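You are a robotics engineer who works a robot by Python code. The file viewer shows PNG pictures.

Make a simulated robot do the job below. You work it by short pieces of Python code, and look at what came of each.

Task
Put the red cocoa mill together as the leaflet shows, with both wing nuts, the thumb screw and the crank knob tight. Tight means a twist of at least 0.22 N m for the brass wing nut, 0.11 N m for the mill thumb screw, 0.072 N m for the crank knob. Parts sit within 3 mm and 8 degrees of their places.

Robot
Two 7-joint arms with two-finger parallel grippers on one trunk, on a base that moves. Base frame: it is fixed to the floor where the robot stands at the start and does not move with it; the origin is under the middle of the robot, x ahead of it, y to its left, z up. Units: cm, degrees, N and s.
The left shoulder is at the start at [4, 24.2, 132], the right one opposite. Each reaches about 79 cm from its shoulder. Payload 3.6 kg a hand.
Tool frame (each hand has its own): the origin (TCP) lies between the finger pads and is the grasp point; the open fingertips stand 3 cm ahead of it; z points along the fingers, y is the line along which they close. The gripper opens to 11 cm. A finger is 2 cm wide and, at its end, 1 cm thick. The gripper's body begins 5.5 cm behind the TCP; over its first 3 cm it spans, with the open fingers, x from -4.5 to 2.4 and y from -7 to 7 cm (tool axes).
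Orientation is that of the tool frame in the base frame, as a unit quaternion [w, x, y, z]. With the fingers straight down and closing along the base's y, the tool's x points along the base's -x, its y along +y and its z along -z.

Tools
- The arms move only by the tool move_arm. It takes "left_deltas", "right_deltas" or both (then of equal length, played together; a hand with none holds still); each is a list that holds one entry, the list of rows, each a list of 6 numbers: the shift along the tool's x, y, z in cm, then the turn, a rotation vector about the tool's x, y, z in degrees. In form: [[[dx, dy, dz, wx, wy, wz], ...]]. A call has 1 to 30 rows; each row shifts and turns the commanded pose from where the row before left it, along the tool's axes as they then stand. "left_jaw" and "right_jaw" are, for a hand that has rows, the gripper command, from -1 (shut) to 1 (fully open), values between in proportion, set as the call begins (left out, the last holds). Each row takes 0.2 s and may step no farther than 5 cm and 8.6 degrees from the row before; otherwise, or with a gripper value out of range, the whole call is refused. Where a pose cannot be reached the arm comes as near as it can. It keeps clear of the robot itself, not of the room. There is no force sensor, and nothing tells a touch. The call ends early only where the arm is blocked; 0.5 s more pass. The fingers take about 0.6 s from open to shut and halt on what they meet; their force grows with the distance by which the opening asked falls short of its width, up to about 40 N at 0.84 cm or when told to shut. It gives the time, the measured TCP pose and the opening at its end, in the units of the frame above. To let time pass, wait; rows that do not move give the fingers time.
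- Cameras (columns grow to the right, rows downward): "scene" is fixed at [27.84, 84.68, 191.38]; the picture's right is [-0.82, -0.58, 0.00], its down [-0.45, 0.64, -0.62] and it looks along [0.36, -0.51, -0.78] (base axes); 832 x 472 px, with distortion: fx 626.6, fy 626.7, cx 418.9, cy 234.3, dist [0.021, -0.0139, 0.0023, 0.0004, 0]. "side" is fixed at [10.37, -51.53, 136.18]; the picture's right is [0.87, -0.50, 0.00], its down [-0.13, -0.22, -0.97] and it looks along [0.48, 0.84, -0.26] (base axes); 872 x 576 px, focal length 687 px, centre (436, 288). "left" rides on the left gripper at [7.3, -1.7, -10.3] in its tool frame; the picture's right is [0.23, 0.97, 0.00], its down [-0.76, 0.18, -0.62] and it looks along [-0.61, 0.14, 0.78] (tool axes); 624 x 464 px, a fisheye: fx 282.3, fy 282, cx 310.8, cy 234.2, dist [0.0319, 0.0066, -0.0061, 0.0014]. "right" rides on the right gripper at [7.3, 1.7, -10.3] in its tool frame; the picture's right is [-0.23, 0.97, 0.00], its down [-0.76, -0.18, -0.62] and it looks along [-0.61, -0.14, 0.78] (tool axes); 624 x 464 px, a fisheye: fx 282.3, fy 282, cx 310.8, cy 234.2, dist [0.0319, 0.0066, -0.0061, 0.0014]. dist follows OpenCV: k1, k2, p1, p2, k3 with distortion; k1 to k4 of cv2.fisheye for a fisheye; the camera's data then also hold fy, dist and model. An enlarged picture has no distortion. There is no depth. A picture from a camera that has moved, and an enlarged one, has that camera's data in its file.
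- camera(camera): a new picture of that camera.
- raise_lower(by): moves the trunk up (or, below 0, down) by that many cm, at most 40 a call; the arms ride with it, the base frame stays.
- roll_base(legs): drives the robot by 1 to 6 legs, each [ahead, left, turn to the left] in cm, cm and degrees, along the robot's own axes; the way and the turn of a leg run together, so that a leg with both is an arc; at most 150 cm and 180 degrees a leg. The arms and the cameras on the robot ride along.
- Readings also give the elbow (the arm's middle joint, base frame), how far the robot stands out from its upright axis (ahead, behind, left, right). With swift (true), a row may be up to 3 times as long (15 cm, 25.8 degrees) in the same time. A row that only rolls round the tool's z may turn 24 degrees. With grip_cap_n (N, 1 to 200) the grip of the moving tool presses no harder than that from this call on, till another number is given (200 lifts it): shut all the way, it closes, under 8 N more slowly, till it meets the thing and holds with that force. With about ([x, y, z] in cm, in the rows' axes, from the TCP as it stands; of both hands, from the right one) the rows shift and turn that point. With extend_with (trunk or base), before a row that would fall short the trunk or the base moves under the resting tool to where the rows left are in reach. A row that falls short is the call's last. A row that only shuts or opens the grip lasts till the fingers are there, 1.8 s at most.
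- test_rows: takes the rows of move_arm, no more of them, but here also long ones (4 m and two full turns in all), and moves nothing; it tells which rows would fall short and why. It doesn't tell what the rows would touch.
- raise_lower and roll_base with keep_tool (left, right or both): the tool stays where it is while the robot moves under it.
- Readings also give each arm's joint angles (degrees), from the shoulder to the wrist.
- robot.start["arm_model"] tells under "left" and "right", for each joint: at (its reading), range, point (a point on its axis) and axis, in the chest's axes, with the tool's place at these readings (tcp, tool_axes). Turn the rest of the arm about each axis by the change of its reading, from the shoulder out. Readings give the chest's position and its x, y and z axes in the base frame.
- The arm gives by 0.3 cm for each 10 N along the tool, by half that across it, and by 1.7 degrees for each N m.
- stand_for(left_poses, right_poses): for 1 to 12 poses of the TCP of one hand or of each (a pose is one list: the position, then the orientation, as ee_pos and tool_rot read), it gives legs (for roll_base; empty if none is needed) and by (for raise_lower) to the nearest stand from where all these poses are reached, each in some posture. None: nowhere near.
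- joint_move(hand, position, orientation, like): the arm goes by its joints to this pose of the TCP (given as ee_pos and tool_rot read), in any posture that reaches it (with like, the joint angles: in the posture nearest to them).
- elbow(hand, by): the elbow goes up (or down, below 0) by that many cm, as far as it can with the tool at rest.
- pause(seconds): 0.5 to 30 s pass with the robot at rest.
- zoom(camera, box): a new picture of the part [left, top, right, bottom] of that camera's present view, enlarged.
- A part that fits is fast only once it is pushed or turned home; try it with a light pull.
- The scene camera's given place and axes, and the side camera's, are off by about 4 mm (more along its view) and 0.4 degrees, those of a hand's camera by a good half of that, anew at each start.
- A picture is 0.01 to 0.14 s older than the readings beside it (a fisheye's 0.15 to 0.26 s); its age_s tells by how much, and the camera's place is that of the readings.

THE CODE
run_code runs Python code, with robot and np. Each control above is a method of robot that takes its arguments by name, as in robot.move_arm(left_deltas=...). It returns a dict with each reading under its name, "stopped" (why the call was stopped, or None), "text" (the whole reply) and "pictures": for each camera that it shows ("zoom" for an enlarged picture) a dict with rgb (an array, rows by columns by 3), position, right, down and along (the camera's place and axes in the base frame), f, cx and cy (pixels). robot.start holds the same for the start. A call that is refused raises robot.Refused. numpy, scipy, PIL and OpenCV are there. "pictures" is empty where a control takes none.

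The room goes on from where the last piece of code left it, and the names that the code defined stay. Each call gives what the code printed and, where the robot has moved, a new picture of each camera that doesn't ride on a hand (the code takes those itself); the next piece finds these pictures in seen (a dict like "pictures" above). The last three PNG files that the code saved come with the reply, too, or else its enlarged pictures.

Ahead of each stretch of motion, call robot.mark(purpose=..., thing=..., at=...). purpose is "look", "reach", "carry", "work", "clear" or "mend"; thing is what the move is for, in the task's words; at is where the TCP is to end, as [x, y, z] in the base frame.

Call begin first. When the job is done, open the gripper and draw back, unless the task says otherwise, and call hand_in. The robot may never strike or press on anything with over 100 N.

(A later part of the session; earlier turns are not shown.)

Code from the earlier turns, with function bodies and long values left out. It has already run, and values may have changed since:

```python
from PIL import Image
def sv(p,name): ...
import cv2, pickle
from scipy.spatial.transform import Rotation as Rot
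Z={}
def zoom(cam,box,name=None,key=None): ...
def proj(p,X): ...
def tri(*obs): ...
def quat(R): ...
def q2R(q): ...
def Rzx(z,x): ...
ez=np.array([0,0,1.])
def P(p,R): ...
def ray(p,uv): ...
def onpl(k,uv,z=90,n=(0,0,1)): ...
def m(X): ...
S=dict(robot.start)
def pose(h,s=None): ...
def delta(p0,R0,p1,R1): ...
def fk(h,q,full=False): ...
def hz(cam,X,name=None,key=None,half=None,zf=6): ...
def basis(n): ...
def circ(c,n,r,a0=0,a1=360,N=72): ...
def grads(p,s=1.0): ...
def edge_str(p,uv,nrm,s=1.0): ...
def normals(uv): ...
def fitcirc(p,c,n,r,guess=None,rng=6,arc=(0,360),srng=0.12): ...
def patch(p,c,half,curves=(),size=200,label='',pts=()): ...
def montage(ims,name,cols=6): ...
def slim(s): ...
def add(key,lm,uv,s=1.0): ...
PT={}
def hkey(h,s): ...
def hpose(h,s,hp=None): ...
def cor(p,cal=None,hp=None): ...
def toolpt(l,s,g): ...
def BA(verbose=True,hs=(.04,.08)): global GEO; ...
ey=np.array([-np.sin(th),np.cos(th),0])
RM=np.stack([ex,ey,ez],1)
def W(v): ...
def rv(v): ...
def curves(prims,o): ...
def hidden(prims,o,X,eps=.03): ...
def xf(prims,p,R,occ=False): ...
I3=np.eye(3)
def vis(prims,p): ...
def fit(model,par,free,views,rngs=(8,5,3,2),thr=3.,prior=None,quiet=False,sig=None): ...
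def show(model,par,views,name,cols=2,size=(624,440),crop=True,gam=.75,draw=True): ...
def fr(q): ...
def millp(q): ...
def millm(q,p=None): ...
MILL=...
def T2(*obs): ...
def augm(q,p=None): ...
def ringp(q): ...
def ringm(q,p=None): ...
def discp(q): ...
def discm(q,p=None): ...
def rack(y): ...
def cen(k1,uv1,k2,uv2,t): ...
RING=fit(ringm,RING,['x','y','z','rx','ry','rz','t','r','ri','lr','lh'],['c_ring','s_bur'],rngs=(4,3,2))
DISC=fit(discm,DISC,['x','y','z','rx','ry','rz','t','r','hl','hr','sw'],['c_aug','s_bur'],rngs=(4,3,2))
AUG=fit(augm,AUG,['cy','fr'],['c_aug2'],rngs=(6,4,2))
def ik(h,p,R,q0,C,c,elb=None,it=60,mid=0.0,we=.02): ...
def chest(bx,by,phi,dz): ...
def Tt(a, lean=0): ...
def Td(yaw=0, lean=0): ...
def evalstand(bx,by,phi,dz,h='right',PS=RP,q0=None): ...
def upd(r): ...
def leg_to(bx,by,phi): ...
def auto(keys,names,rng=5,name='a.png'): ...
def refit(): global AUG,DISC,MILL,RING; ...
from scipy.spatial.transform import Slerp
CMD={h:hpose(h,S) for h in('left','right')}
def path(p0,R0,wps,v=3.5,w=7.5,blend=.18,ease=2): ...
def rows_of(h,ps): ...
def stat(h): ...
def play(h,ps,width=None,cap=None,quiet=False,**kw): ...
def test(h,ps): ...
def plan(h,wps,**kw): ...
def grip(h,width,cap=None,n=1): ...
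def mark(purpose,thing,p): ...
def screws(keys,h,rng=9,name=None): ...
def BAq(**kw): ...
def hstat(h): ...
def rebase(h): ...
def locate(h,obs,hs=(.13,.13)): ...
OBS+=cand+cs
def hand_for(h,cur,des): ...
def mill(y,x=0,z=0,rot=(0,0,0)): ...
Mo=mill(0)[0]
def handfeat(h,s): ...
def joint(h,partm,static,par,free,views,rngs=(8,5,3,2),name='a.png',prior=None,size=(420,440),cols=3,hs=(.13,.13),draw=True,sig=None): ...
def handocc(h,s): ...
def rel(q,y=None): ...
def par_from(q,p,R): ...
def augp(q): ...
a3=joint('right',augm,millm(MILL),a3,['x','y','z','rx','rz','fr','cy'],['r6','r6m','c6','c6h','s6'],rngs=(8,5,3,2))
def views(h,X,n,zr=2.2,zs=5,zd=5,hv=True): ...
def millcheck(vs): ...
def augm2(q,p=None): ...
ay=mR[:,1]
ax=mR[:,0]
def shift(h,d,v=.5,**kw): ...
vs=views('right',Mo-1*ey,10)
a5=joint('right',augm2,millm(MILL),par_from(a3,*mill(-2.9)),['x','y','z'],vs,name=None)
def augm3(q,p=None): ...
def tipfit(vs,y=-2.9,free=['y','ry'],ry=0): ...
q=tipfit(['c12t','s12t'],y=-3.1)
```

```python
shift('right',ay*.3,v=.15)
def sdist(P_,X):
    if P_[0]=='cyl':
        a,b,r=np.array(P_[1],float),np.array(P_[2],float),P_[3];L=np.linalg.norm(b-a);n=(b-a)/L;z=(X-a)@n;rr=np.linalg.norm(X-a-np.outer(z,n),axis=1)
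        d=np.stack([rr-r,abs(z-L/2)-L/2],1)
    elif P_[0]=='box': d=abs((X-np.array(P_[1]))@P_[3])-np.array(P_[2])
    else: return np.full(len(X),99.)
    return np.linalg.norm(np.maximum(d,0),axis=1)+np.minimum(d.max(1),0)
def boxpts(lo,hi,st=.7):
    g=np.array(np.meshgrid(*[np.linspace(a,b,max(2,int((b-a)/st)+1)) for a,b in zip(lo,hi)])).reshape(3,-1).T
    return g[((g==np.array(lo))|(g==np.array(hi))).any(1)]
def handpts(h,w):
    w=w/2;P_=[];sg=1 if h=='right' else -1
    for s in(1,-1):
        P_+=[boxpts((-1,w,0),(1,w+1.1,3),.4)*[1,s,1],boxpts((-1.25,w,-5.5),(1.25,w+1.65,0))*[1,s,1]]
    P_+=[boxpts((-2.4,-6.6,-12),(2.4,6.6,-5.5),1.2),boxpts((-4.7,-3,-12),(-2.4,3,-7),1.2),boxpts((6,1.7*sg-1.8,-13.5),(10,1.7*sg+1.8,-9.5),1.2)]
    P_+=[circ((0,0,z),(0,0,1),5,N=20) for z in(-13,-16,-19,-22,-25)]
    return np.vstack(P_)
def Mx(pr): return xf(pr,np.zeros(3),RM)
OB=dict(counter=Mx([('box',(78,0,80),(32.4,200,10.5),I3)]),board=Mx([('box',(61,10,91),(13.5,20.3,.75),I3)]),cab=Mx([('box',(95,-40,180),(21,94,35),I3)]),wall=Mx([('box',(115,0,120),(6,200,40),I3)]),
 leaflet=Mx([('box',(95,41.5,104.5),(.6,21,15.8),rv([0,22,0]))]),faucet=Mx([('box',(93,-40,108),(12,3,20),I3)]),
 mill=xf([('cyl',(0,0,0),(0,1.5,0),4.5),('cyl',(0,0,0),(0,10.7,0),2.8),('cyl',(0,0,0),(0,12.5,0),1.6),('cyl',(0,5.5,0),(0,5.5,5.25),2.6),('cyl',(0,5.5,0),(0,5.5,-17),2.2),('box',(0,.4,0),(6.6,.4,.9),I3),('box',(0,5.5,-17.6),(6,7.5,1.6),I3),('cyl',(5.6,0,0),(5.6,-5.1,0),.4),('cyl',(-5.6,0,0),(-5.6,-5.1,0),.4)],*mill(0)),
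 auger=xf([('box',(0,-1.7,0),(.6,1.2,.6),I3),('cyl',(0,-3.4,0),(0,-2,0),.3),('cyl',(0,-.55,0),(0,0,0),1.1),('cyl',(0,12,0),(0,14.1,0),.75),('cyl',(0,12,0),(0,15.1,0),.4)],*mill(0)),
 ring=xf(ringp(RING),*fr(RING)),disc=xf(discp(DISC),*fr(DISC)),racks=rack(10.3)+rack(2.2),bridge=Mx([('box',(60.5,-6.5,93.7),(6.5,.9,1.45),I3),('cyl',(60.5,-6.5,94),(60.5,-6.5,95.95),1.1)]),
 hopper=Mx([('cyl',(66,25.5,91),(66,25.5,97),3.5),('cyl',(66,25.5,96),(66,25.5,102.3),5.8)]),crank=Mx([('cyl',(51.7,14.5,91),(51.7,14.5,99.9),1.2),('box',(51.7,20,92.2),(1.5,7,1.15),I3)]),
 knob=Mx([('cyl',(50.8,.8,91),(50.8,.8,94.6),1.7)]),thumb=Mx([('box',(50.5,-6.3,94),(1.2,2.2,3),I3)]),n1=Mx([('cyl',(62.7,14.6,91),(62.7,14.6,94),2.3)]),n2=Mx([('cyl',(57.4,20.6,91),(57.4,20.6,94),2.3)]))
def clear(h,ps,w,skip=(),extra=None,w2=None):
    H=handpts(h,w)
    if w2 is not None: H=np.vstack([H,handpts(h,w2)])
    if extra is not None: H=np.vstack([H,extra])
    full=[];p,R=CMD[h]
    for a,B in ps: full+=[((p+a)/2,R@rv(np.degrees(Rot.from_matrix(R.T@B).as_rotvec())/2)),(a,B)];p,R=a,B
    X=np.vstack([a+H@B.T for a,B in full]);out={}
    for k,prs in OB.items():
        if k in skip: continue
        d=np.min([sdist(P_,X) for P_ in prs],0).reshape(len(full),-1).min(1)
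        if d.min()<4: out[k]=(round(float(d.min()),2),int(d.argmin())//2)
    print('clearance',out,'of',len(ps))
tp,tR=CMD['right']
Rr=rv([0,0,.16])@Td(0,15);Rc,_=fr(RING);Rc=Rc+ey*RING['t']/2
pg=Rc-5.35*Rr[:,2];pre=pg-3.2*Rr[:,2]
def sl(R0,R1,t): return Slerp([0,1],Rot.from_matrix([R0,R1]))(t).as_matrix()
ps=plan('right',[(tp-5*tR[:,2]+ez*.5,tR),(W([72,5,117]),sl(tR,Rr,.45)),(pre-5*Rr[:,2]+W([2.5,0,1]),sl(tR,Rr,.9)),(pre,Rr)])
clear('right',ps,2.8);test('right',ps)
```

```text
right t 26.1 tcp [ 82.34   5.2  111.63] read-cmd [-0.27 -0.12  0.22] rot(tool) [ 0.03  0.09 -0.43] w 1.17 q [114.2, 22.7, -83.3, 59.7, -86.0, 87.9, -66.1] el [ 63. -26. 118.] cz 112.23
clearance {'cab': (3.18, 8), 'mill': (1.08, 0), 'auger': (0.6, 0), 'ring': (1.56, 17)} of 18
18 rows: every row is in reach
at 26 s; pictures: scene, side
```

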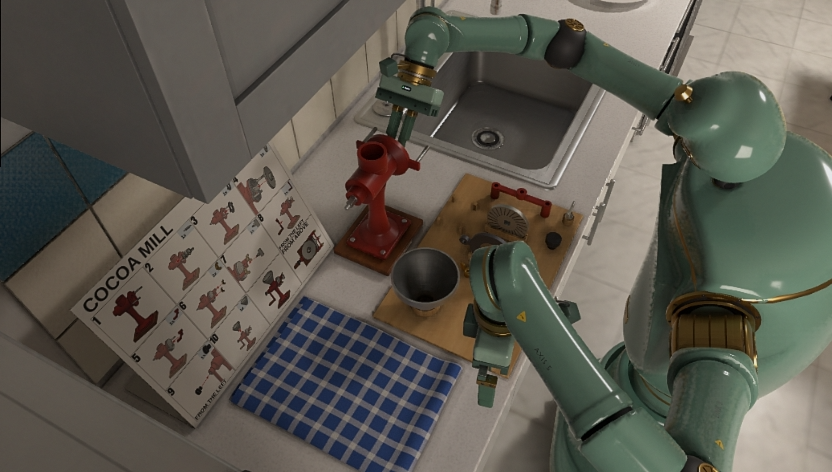

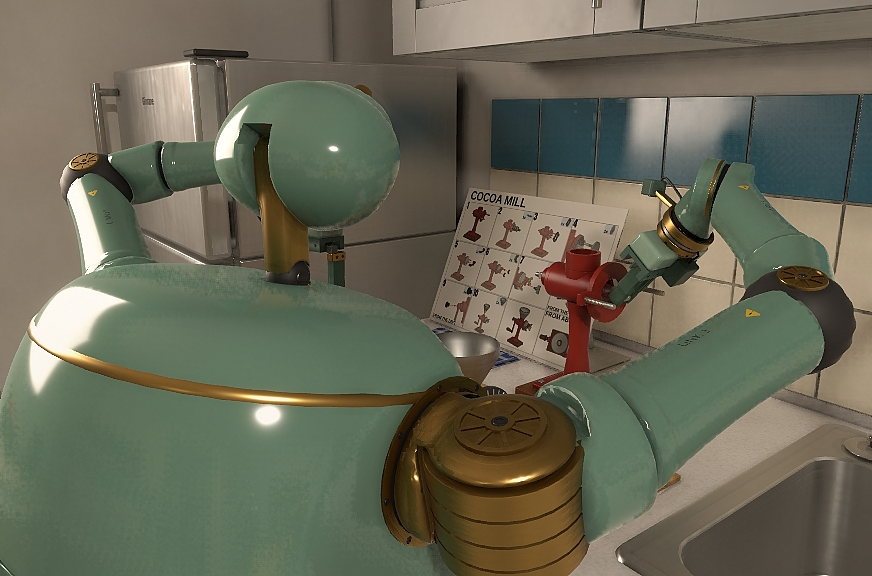

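```python
ps=plan('right',[(tp-4*tR[:,2]-ey*1.5,tR),(W([72,-.5,113.5]),sl(tR,Rr,.35)),(pre-4.5*Rr[:,2]+W([2.5,-1.5,1]),sl(tR,Rr,.85)),(pre,Rr)])
clear('right',ps,2.8)
if test('right',ps):
    mark('clear','auger',tp-4*tR[:,2]);grip('right',2.8)
    mark('reach','ring burr',pg);play('right',ps)
    hz('scene',Mo+12*ey,None,'c13t',zf=6);q=tipfit(['c13t'],y=-3.0)
    hz('right',Rc,'a.png','r13',zf=2.5);hz('right',PT['wn1'],None,'r13_wn',zf=5);hz('right',PT['br_m'],None,'r13_br',zf=4);hz('right',PT['crank'],None,'r13_cr',zf=5);hz('scene',CMD['right'][0],'b.png','c13',zf=5)
    cand=auto(['r13_wn','r13_br','r13_cr'],['br_n','br_m','br_f','wn1','wn2','crank'],rng=16,name='c.png')
```

```text
clearance {'mill': (1.18, 0), 'auger': (0.68, 0), 'ring': (1.56, 17)} of 18
18 rows: every row is in reach
right t 26.8 tcp [ 82.39   5.33 111.68] read-cmd [-0.22  0.02  0.27] rot(tool) [ 0.29  0.   -0.41] w 2.76 q [114.4, 22.4, -83.3, 59.4, -86.0, 88.0, -66.2] el [ 62. -26. 118.] cz 112.23
right t 31.3 tcp [ 57.64  10.39 104.4 ] read-cmd [-0.14  0.07  0.13] rot(tool) [0.19 0.03 0.08] w 2.76 q [135.0, 5.0, -99.1, 105.5, -104.0, 97.8, -101.2] el [ 58. -18. 128.] cz 111.85
y=5.698(0.009) ry=3.567(0.928) | n [150] med 0.85
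in mill frame [-0.    -3.077  0.   ] rot [0.   3.57 0.  ]
at 31 s; pictures: scene, side, a.png, b.png, c.png
```

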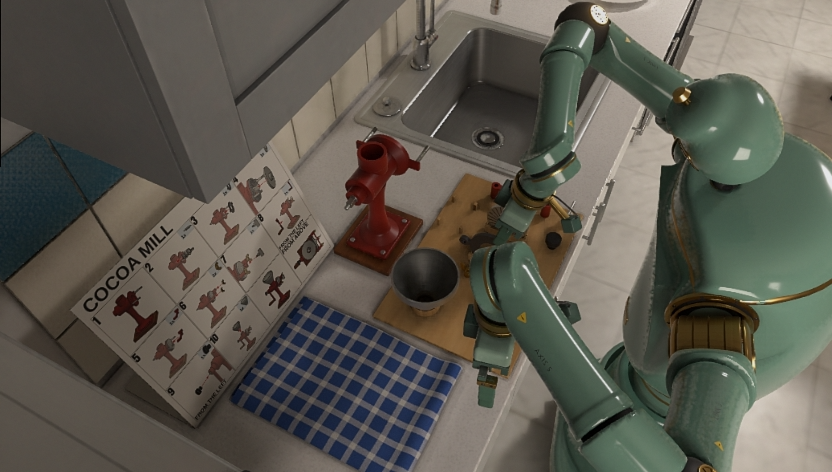

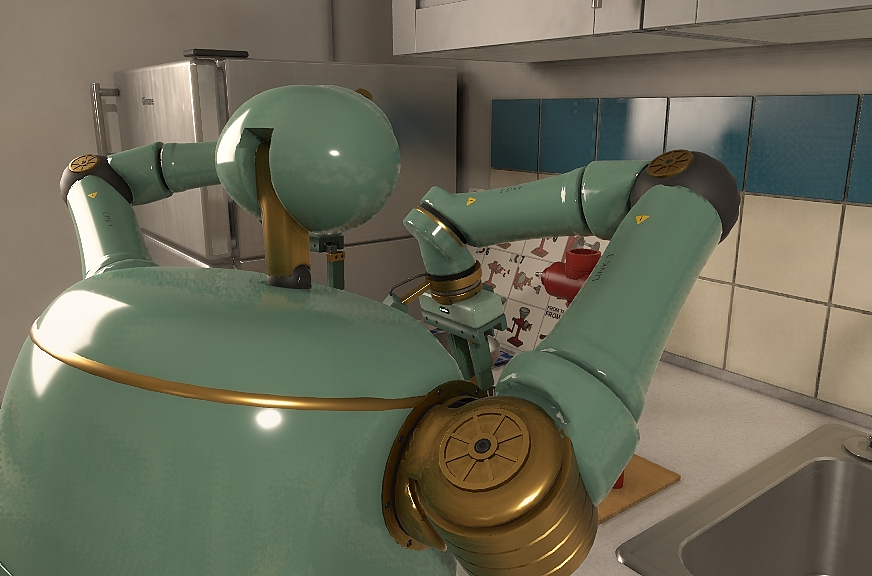

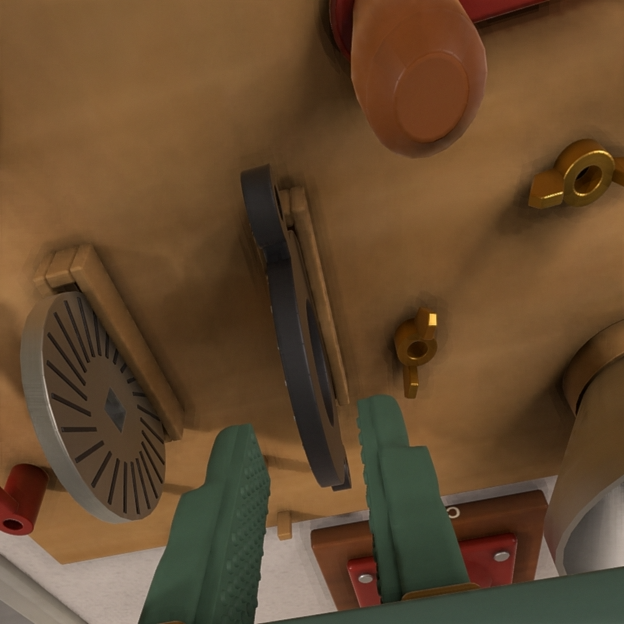

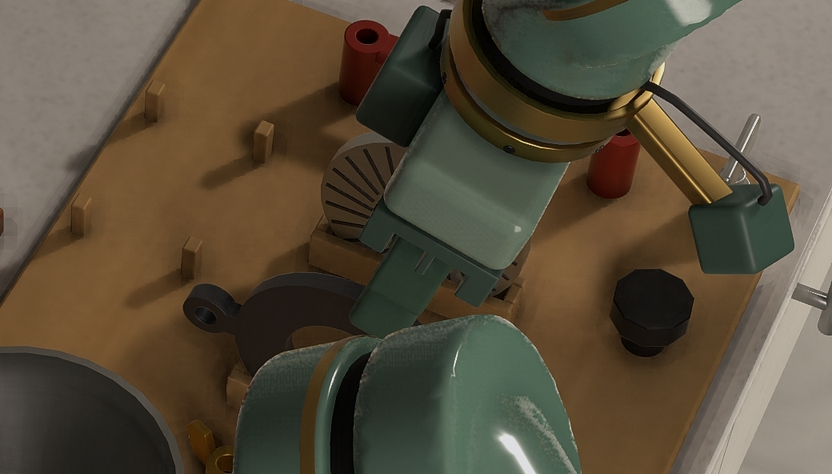

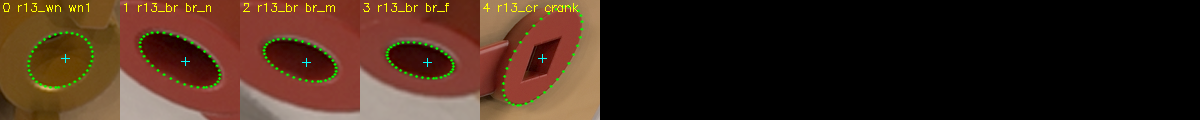

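```python
hz('side',CMD['right'][0]-5*Rr[:,2],None,'s13h',zf=6)
locate('right',cand+screws(['s13h'],'right'));rebase('right')
play('right',plan('right',[(pg,Rr)],v=1.2))
hz('right',Rc,'a.png','r14',zf=2.5);hz('right',PT['wn2'],None,'r14_wn',zf=4);hz('right',PT['br_m'],None,'r14_br',zf=4);hz('right',PT['crank'],None,'r14_cr',zf=5);hz('side',CMD['right'][0]-5*Rr[:,2],None,'s14h',zf=6);hz('right',PT['boltA'],None,'r14_bo',zf=4)
cand=auto(['r14_wn','r14_br','r14_cr','r14_bo'],['br_n','br_m','br_f','wn1','wn2','crank','boltA','boltB'],rng=16,name='b.png');cs=screws(['s14h'],'right',name='c.png')
locate('right',cand+cs)
```

```text
res [-0.7 -0.1  0.2 -0.   0.2  0.1  0.4  0.3  0.2 -0.1  0.1 -0.1  0.1 -0.   0.1  0.2 -0.1  0.1 -0.2  0.6  0.2 -0.2 -0.   0.9] sd [0.01 0.02 0.01 0.07 0.06 0.05]
right true [ 57.63  10.47 104.42] true-cmd [-0.15  0.15  0.15] rot(M) [-0.18  0.03 -0.01]
right t 32.7 tcp [ 58.56  10.28 101.14] read-cmd [-0.05 -0.04 -0.04] rot(tool) [0.19 0.03 0.08] w 2.76 q [131.5, 5.1, -102.0, 106.5, -107.0, 94.6, -98.7] el [ 59. -18. 126.] cz 111.85
res [ 0.7 -0.3 -0.5  0.4  0.1  0.7  0.4  0.7  0.4  0.1  0.4 -0.8  0.3 -0.8 -0.2 -1.4 -4.4  1.8  0.5  0.1  0.   0.7 -0.1  0.8] sd [0.01 0.02 0.02 0.08 0.09 0.05]
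right true [ 58.62  10.29 101.14] true-cmd [ 0.01 -0.03 -0.04] rot(M) [-0.07  0.01 -0.03]
at 33 s; pictures: scene, side, a.png, b.png, c.png
```

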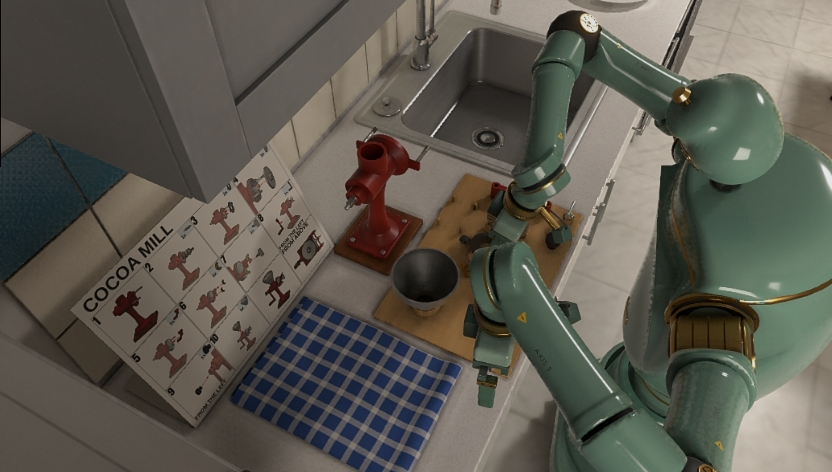

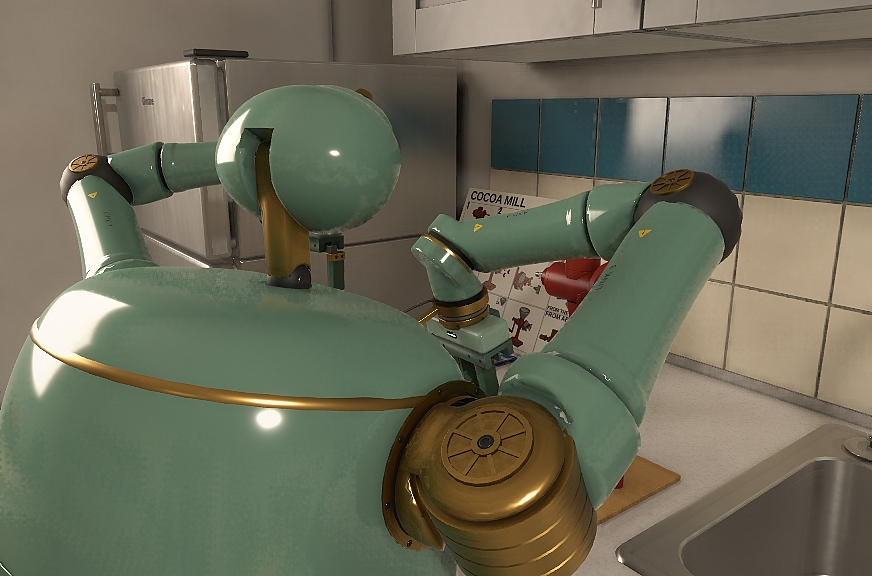

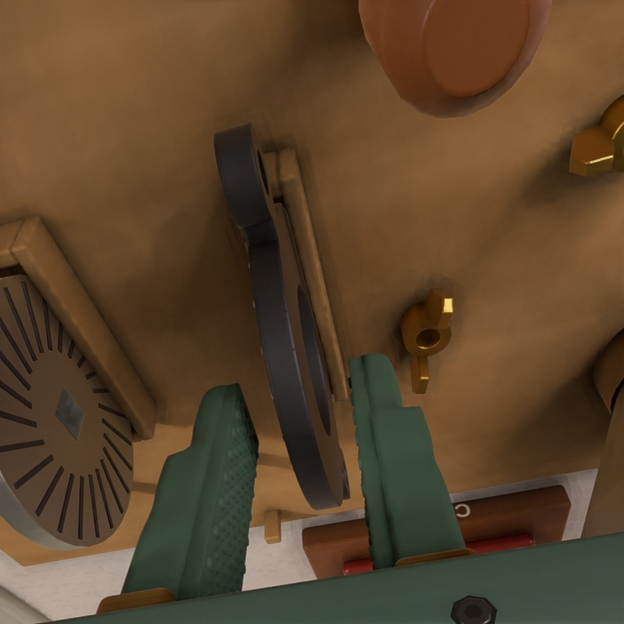

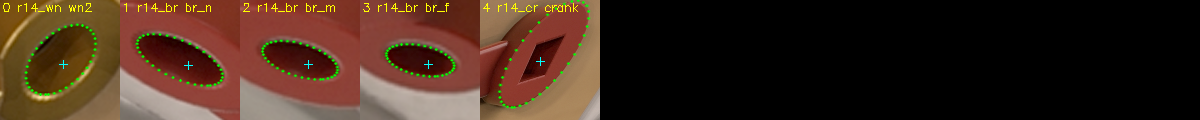

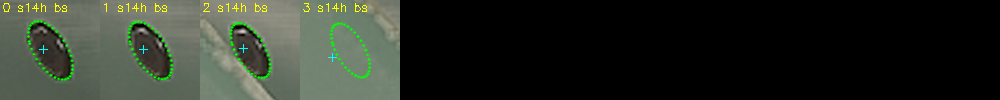

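```python
OBS+=cand+cs[:2]
def inhand(h,part): 
    p,R=hpose(h,S);return R.T@(part[0]-p),R.T@part[1]
def inworld(h,ih):
    p,R=hpose(h,S);return p+R@ih[0],R@ih[1]
IH=inhand('right',fr(dict(RING,rx=0)));print(IH)
cp=cor('side0');print('wrist top at stand',onpl(cp,(522,80),np.array([57.27,11.66,0])@cp['along'][:2].tolist().__add__([0]),cp['along']*[1,1,0]))
cur=inworld('right',IH)
tp,tR=hand_for('right',cur,mill(-6.7))
def partpts(prims): return np.vstack([c for c in curves(prims,np.array([100.,30,70]))])
RPTS=partpts(ringp(RING))@IH[1].T+IH[0]
p0=CMD['right'][0]
ps=plan('right',[(p0+ez*6,Rr),(W([68,3,113]),tR),(tp-ay*1.5-ax*4,tR),(tp,tR)],v=3)
clear('right',ps,.8,skip=['ring'],extra=RPTS);test('right',ps)
C=np.array(S['chest axes']).T;c=np.array(S['chest position'])
q,e,pts=ik('right',tp+ay*4,tR,S['right_joint angles'],C,c);print(q,e,m(pts))
```

```text
(array([ 0.003, -0.355,  5.307]), array([[-0.966,  0.   , -0.26 ],
       [ 0.001,  1.   , -0.001],
       [ 0.26 , -0.001, -0.966]]))
wrist top at stand [ 57.674  11.427 139.09 ]
clearance {'counter': (1.69, 0), 'board': (0.44, 0), 'mill': (0.65, 8), 'auger': (2.49, 13), 'disc': (3.81, 5), 'racks': (-0.63, 0), 'crank': (2.93, 0), 'n1': (1.53, 0)} of 14
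14 rows: every row is in reach
[ 135.433   -0.388 -113.193   45.354  -97.85   108.374 -162.158] 9.123354999093213e-07 [[ 30.576 -16.536 111.452]
 [ 31.964 -23.193 111.452]
 [ 39.642 -21.524 116.542]
 [ 57.598 -14.893 127.451]
 [ 64.68   -9.126 130.596]
 [ 76.204   6.454 133.439]
 [ 77.636   6.454 128.131]]
at 33 s; pictures: scene, side
```

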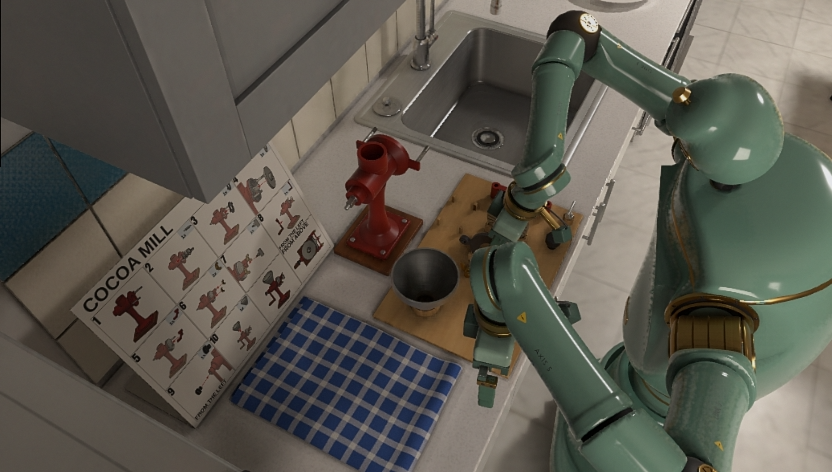

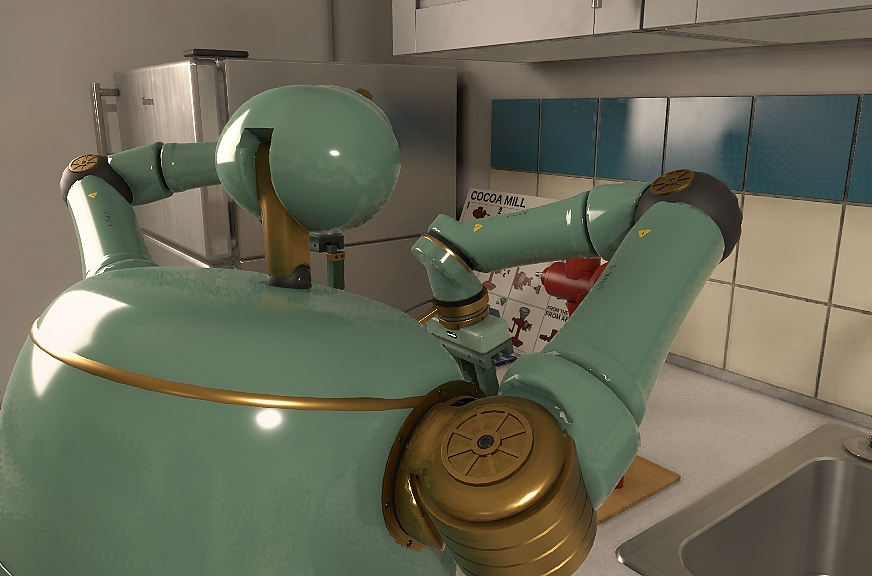

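```python
wp=[(p0+ez*6,Rr),(W([67,0,112]),tR),(tp-ay*1.5-ax*4,tR),(tp,tR)]
ps=plan('right',wp,v=3)
clear('right',ps,.8,skip=['ring'],extra=RPTS);print([m(p).round(1).tolist() for p,_ in ps[:5]])
if test('right',ps+[(tp+ay*4.4,tR)]):
    grip('right',0)
    hz('right',Rc,None,'r15',zf=2.5)
    mark('carry','ring burr',tp+ay*4.3)
    play('right',ps)
    vs=views('right',Mo-4*ey,16,zr=1.8,hv=False)
    montage([cv2.resize(Z[k]['rgb'],(624,440)) if k[0]!='r' else Z[k]['rgb'][92:532] for k in ['r15']+vs],'a.png',2)
```

```text
clearance {'counter': (1.72, 0), 'board': (0.47, 0), 'mill': (0.77, 13), 'auger': (2.49, 13), 'disc': (2.0, 5), 'racks': (-0.63, 0), 'crank': (2.93, 0), 'n1': (1.53, 0)} of 14
[[58.6, 10.3, 102.2], [58.6, 10.3, 104.1], [58.9, 9.9, 106.7], [60.3, 8.3, 108.1], [62.0, 6.2, 109.1]]
15 rows: every row is in reach
right t 33.3 tcp [ 58.53  10.28 101.09] read-cmd [-0.08 -0.05 -0.09] rot(tool) [-0.14 -0.44  0.01] w 0.7 q [131.5, 5.1, -102.0, 107.0, -107.4, 94.3, -98.1] el [ 59. -18. 126.] cz 111.85
right t 36.5 tcp [ 81.09   2.18 115.03] read-cmd [-0.08 -0.28 -0.07] rot(tool) [-0.17 -0.13 -0.11] w 0.0 q [137.2, 9.0, -111.6, 57.4, -99.5, 106.6, -158.9] el [ 58. -20. 128.] cz 111.86
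at 37 s; pictures: scene, side, a.png
```

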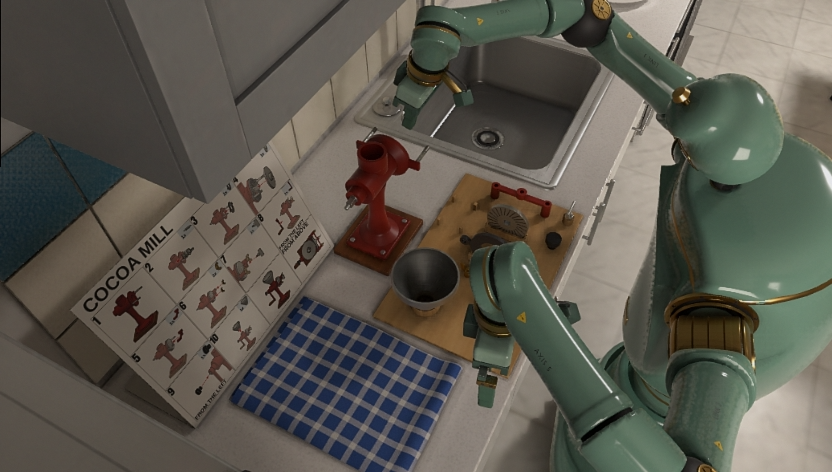

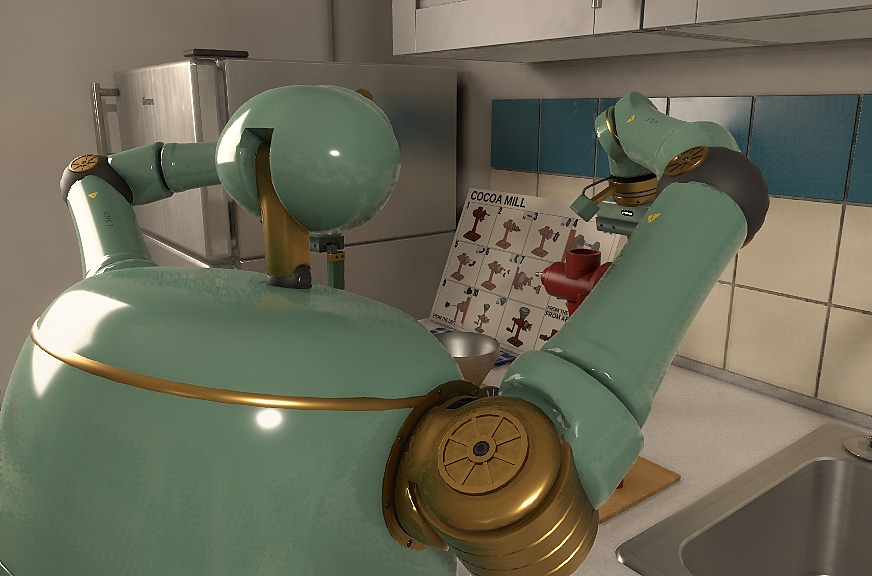

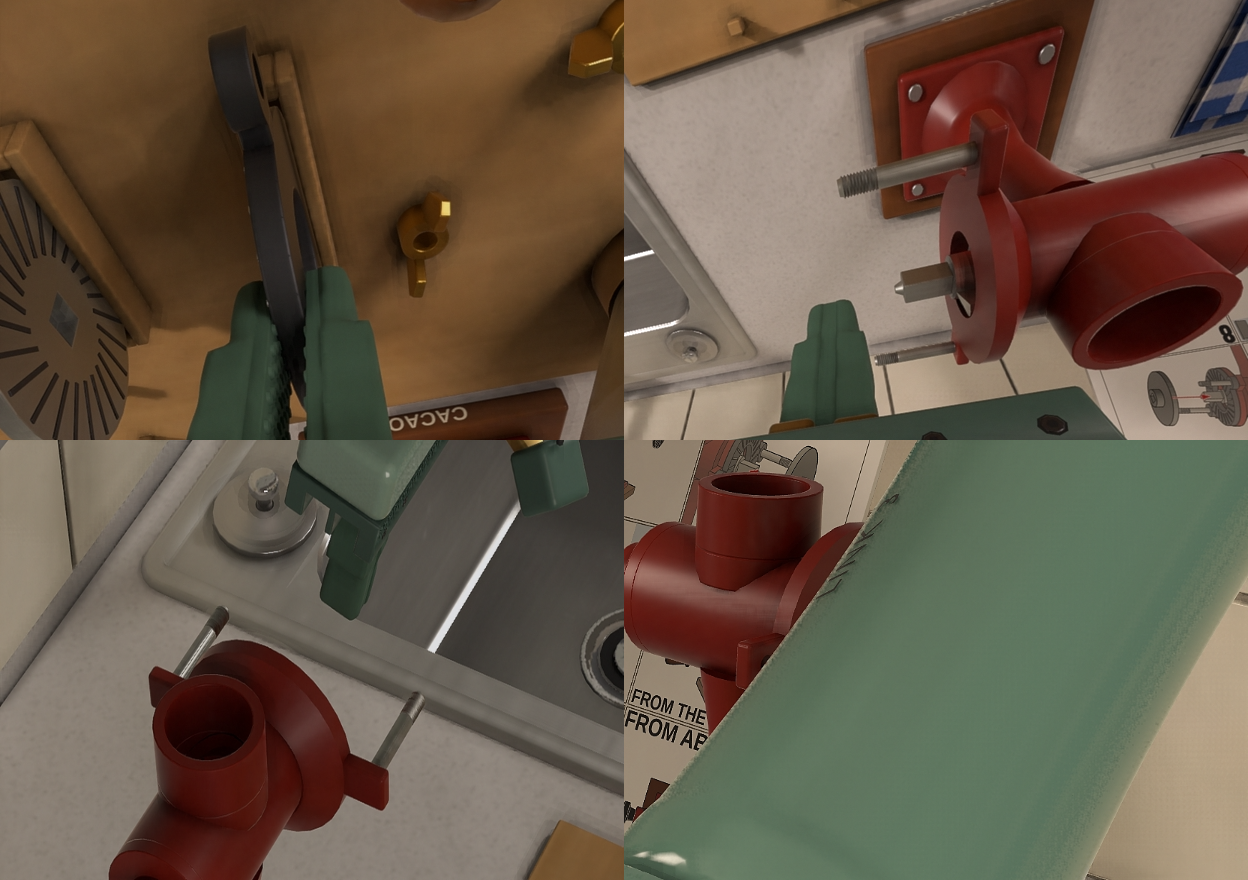

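```python
hz('scene',Rc,'a.png','c16r',zf=6);hz('right',Rc,'b.png','r16r',zf=5);hz('left',Rc,'c.png','l16r',zf=5)
q=fit(ringm,RING,['x','y','z','rx','ry','rz'],['r16r','l16r'],rngs=(10,6,4,2))
print(RING)
```

```text
Traceback (most recent call last):
  File "code48", line 2, in <module>
    hz('scene',Rc,'a.png','c16r',zf=6);hz('right',Rc,'b.png','r16r',zf=5);hz('left',Rc,'c.png','l16r',zf=5)
                                       ~~^^^^^^^^^^^^^^^^^^^^^^^^^^^^^^^^
  File "code15", line 15, in hz
    q=zoom(cam,np.round(b),name,key)
  File "code7", line 8, in zoom
    r=robot.zoom(camera=cam,box=[int(b) for b in box]); p=r['pictures']['zoom']; p['cam']=cam
Refused: -106 is not a number from 0 to 464
at 37 s; pictures: a.png
```

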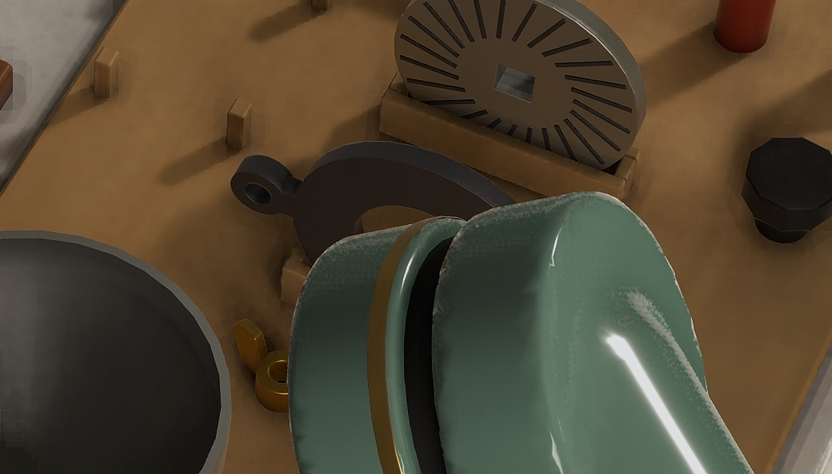

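```python
hz('left',Rc,'a.png','l16r',zf=5)
q=fit(ringm,RING,['x','y','z','rx','ry','rz'],['c16r','l16r'],rngs=(10,6,4,2))
print({k:round(RING[k],2) for k in['x','y','z','rx','ry','rz']})
show(ringm,RING,['c16r','l16r','r14','r15'],'b.png')
```

```text
x=59.951(0.017) y=9.652(0.035) z=95.954(0.041) rx=1.119(0.468) ry=-0.775(0.200) rz=2.881(0.174) | n [131, 261] med 0.59
{'x': 59.99, 'y': 9.93, 'z': 96.02, 'rx': 0.54, 'ry': 0.09, 'rz': 0.17}
at 37 s; pictures: a.png, b.png
```

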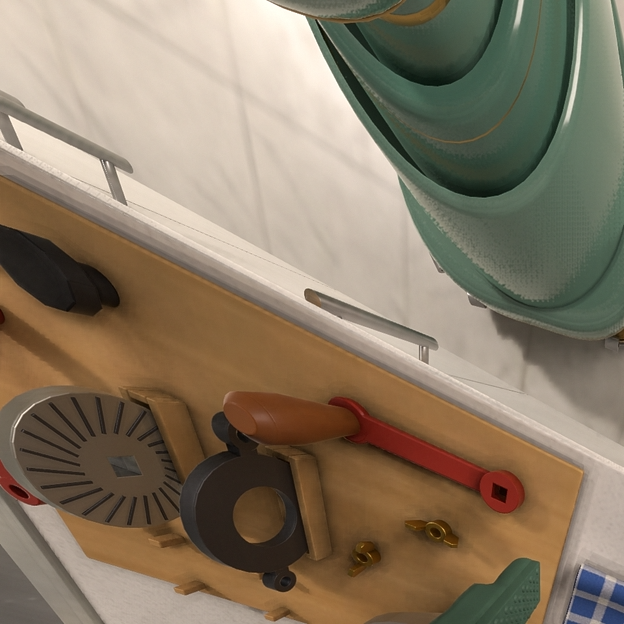

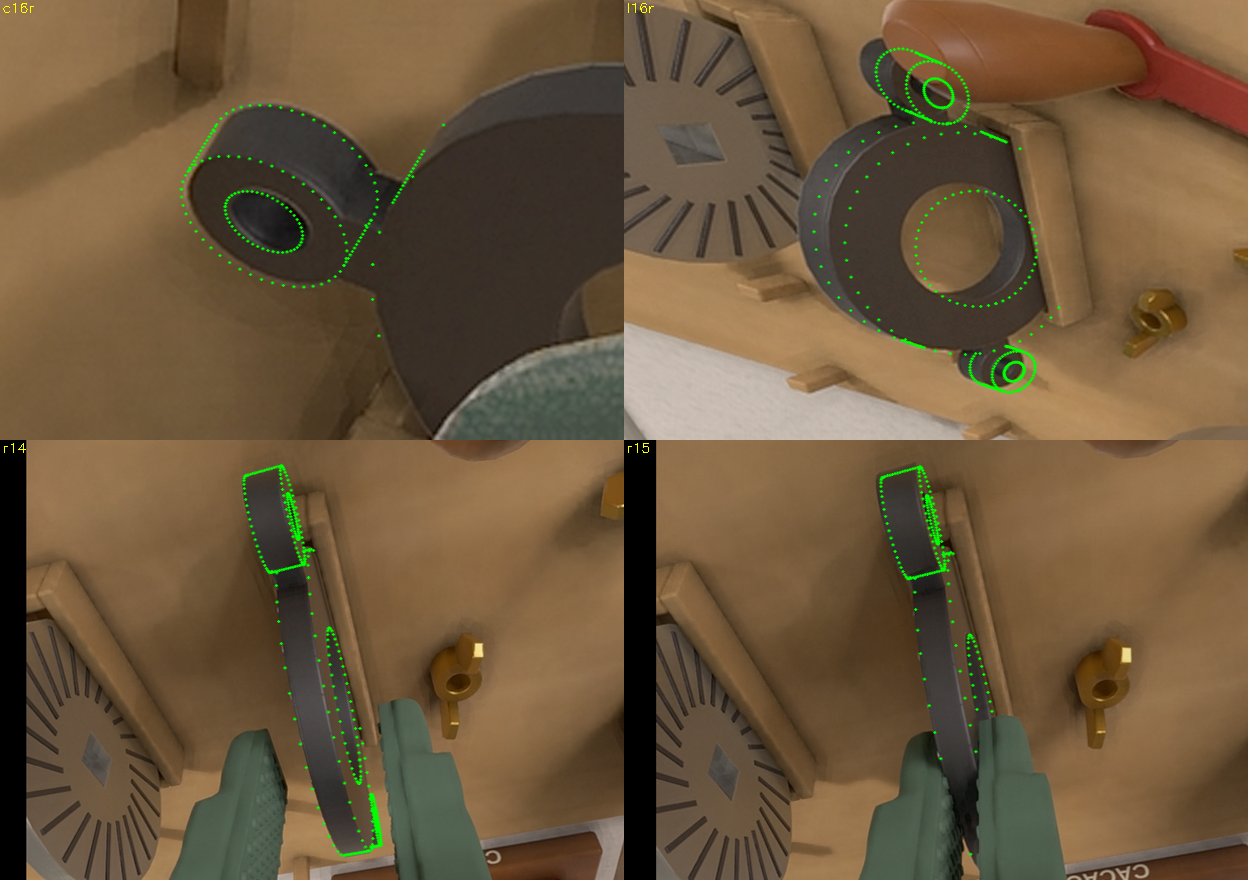

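```python
print(m(Z['l16r']['position']),m(cor('l16r')['position']),m(Z['l2_wn']['position']),m(cor('l2_wn')['position']))
Sk=dict(S)
wn=lambda X:[('circ',X,(0,0,1),.42)]
for k in ['r14','r15']:
    S.update(Z[k]['S'])
    q=joint('right',ringm,xf(discp(DISC),*fr(DISC))+wn(PT['wn1']),RING,['x','y','z','rx','rz'],[k],name=None,prior=dict(x=.05,y=.1,z=.03,rx=1,rz=1))
    p,R=hpose('right',S);print(k,m(p),np.degrees(Rot.from_matrix(Rr.T@R).as_rotvec()))
S.update(Sk)
q=fit(ringm,RING,['x','y','ry'],['c16r'],rngs=(6,4,2))
montage([cv2.resize(Z['r15']['rgb'][300:600,170:470],(600,600),interpolation=cv2.INTER_CUBIC),cv2.resize((255*(Z['r13']['rgb'][150:350,200:400]/255.)**.6).astype(np.uint8),(600,600),interpolation=cv2.INTER_CUBIC)],'a.png',2)
Image.fromarray(cv2.resize(Z['s_bur']['rgb'][230:450,180:500],(960,660),interpolation=cv2.INTER_CUBIC)).save('b.png')
```

```text
[ 42.085  35.014 121.34 ] [ 42.356  34.994 121.344] [ 42.044  34.928 121.65 ] [ 42.404  35.12  121.434]
x=59.975(0.025) y=9.927(0.014) z=96.067(0.024) rx=0.058(0.181) rz=0.500(0.127) hx=-0.018(0.029) hy=0.002(0.023) hz=-0.020(0.016) hrx=0.005(0.104) hry=-0.293(0.213) hrz=0.292(0.129) | n [463] med 0.45
right true [ 58.6   10.29 101.12] true-cmd [-22.56   7.83 -13.97] rot(M) [-0.1  -0.2   0.28]
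r14 [ 58.604  10.295 101.123] [ 0.027 -0.284 -0.284]
x=60.012(0.019) y=9.908(0.017) z=96.018(0.028) rx=0.500(0.188) rz=0.415(0.160) hx=0.134(0.021) hy=0.031(0.025) hz=-0.060(0.014) hrx=-0.014(0.109) hry=0.019(0.132) hrz=0.131(0.132) | n [303] med 0.34
right true [ 58.66  10.29 101.03] true-cmd [-22.5    7.82 -14.07] rot(M) [ 0.13 -0.33  0.17]
r15 [ 58.663  10.29  101.03 ] [-0.161 -0.42  -0.122]
x=59.967(0.013) y=9.797(0.034) ry=1.433(0.453) | n [145] med 0.47
at 37 s; pictures: a.png, b.png
```

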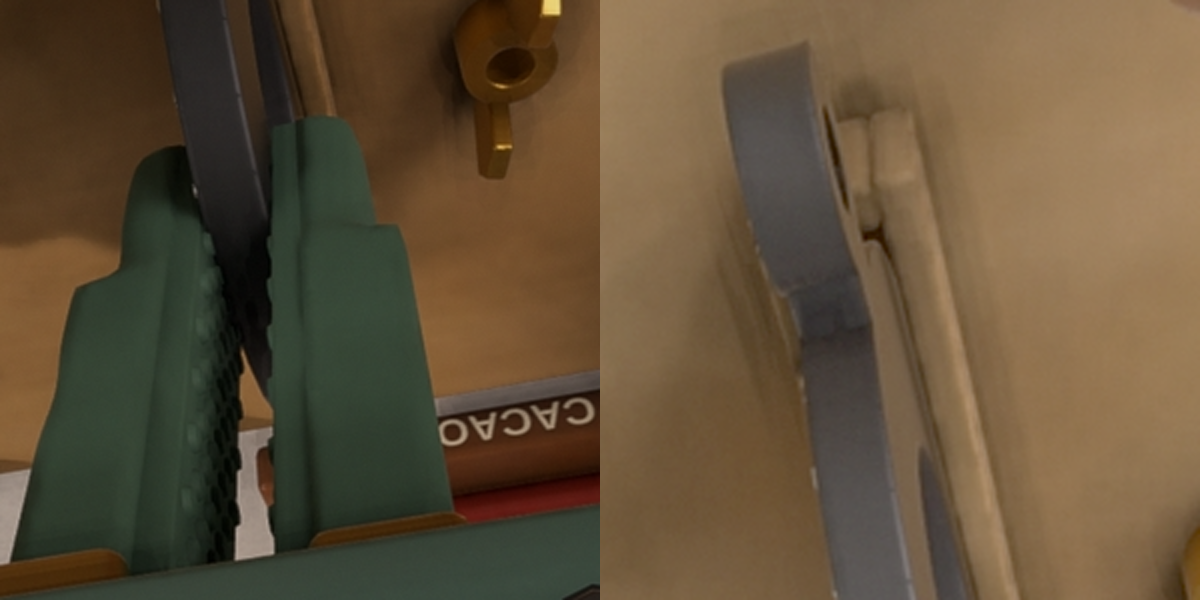

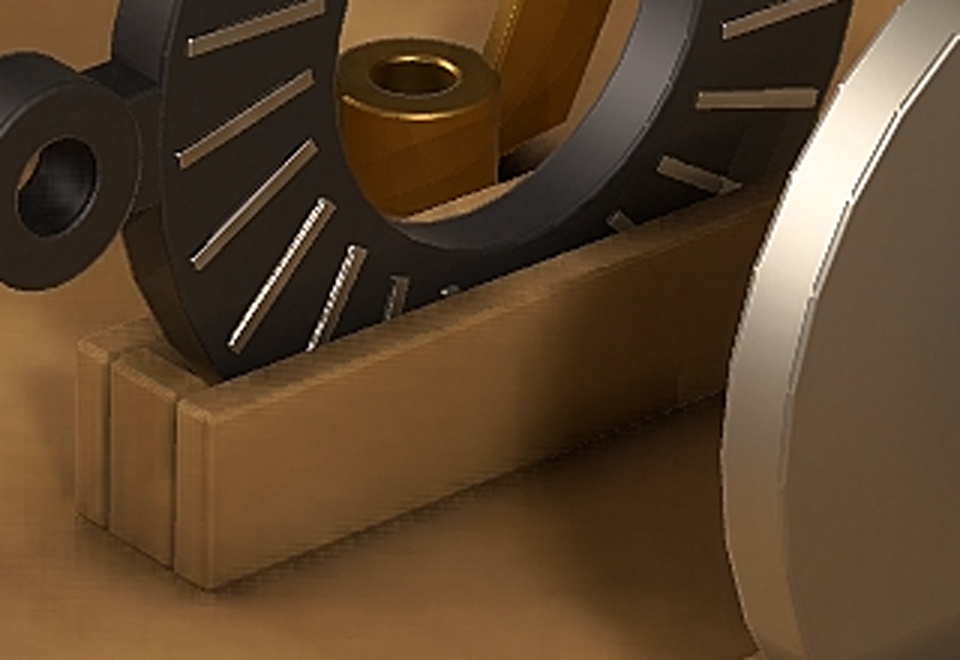

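```python
for k in ['r14','r15']: pass
pg=Rc-4.7*Rr[:,2];pre=pg-3.8*Rr[:,2]
ps=plan('right',[(W([72,.5,113]),Rr),(pre-3*Rr[:,2]+W([1.5,-1,0]),Rr),(pre,Rr)])
clear('right',ps,2.8)
mark('mend','ring burr',pg);play('right',ps,width=2.8)
def lookboard(n,h='right',L=(('wn2',4),('wn1',5),('br_m',4),('crank',5)),names=('br_n','br_m','br_f','wn1','wn2','crank'),sc=True,rng=16):
    ks=[]
    for l,zf in L:
        try: hz(h,PT[l],None,f'{h[0]}{n}_{l}',zf=zf);ks.append(f'{h[0]}{n}_{l}')
        except robot.Refused: pass
    c=auto(ks,names,rng=rng,name='x.png');cs=[]
    if sc:
        hz('side',CMD[h][0]-5*CMD[h][1][:,2],None,f's{n}h',zf=6);cs=screws([f's{n}h'],h)[:2]
    locate(h,c+cs);return c+cs
ob=lookboard(17)
hz('right',Rc,None,'r17',zf=2.5);hz('scene',Rc,None,'c17',zf=6)
R2=fit(ringm,RING,['x','y','z','rx','ry','rz'],['r17','c17'],rngs=(8,5,3,2),prior=dict(z=.05))
show(ringm,R2,['r17','c17'],'a.png')
```

```text
clearance {'mill': (0.68, 2), 'auger': (1.93, 0), 'ring': (1.52, 10)} of 11
right t 39.1 tcp [ 57.75  10.34 104.22] read-cmd [-0.05  0.02 -0.01] rot(tool) [-0.03 -0.32 -0.01] w 2.81 q [135.4, 5.3, -99.9, 106.0, -103.5, 96.5, -100.5] el [ 58. -18. 128.] cz 111.86
res [-0.2  0.3  0.3  0.3 -0.5 -0.2 -0.5  0.6  0.2  0.3  0.3 -0.2  1.2  0.4  0.3 -0.4  0.1 -0.4 -0.  -0.5 -0.   0.2 -0.7 -0.4] sd [0.02 0.02 0.02 0.07 0.07 0.05]
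right true [ 57.73  10.28 104.22] true-cmd [-0.06 -0.04 -0.01] rot(M) [ 0.04 -0.42 -0.04]
x=59.919(0.007) y=9.900(0.005) z=96.018(0.016) rx=-0.141(0.163) ry=-0.240(0.117) rz=0.291(0.044) | n [354, 143] med 0.48
at 39 s; pictures: scene, side, x.png, a.png
```

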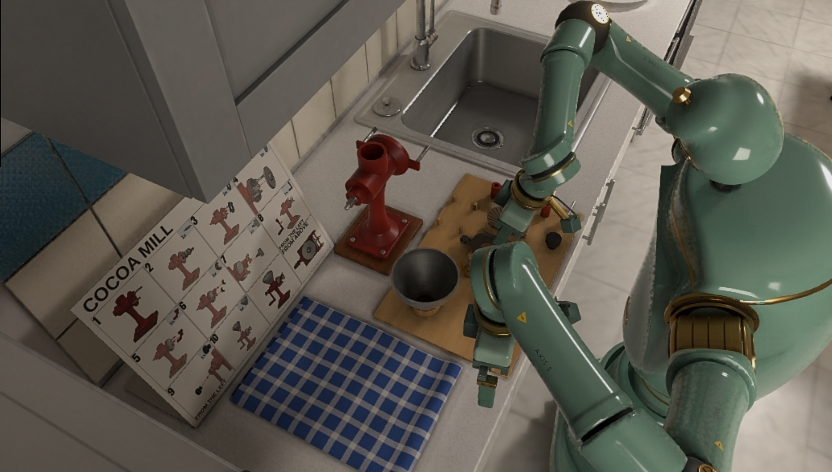

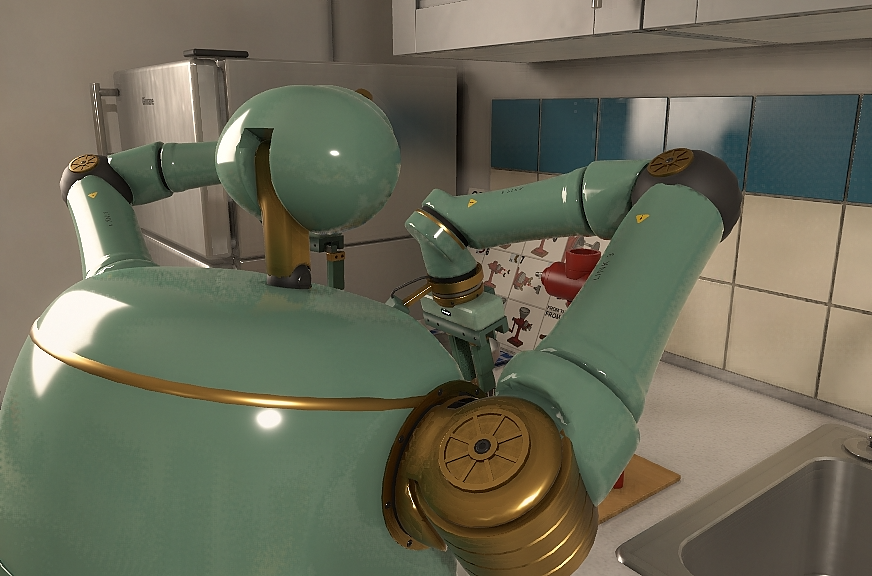

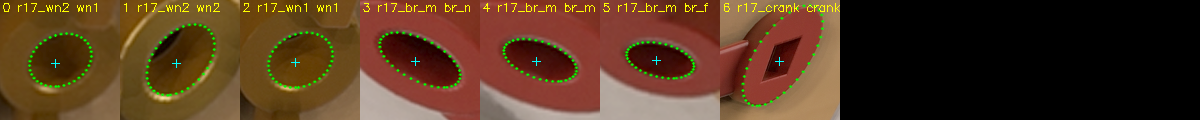

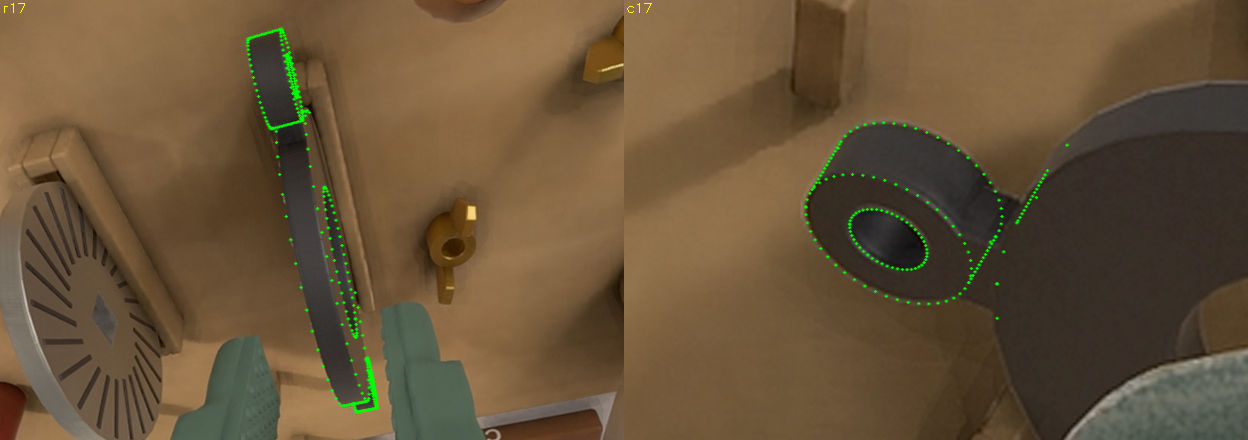

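```python
RING=R2;Rc=fr(RING)[0]+ey*.42
rebase('right');Rr=rv([0,0,.25])@Td(0,15);pg=Rc-4.7*Rr[:,2]
play('right',plan('right',[(pg,Rr)],v=1.3))
grip('right',0,n=3)
ob=lookboard(18);hz('right',Rc,None,'r18',zf=2.5)
shift('right',ez*.6,v=.15)
ob=lookboard(19);hz('right',Rc,None,'r19',zf=2.5);hz('scene',Rc,None,'c19',zf=6)
R3=fit(ringm,dict(RING,z=RING['z']+.3),['x','y','z','ry'],['r19','c19'],rngs=(12,8,5,3,2))
show(ringm,R3,['r18','r19','c19'],'a.png',cols=3,size=(420,440))
```

```text
right t 40.6 tcp [ 58.78  10.28 100.61] read-cmd [ 0.07 -0.04  0.05] rot(tool) [0.17 0.39 0.06] w 2.81 q [131.3, 4.9, -103.0, 106.3, -106.4, 93.1, -98.5] el [ 59. -18. 126.] cz 111.85
right t 41.5 tcp [ 58.77  10.24 100.35] read-cmd [ 0.07 -0.08 -0.21] rot(tool) [0.18 0.28 0.06] w 0.72 q [131.3, 4.9, -103.1, 106.4, -106.5, 93.0, -98.3] el [ 59. -18. 126.] cz 111.85
res [-0.1  0.2 -0.7 -0.2  0.2  0.   0.2  0.   0.3  0.1  0.4 -0.   0.   0.1  0.   0.1  0.   0.7  1.   0.4  0.6  0.7] sd [0.01 0.02 0.01 0.06 0.07 0.04]
right true [ 58.78  10.32 100.48] true-cmd [ 0.08  0.01 -0.08] rot(M) [-0.1   0.35 -0.01]
right t 42.6 tcp [ 58.82  10.26 100.93] read-cmd [ 0.11 -0.05 -0.23] rot(tool) [0.17 0.39 0.06] w 0.72 q [131.8, 5.1, -102.7, 106.2, -105.9, 93.5, -99.0] el [ 59. -17. 126.] cz 111.85
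res [-0.4  0.  -1.  -0.1  0.7 -0.8  0.3 -0.6  0.3 -0.1 -0.3 -0.4  0.1  1.4  0.1  1.4 -0.   0.7 -0.4 -0.5  1.1  0.4] sd [0.01 0.02 0.01 0.07 0.09 0.05]
right true [ 58.82  10.34 100.87] true-cmd [ 0.12  0.03 -0.28] rot(M) [-0.2   0.54 -0.06]
x=59.903(0.008) y=9.943(0.005) z=96.550(0.017) ry=0.005(0.113) | n [176, 142] med 0.47
at 43 s; pictures: scene, side, x.png, a.png
```

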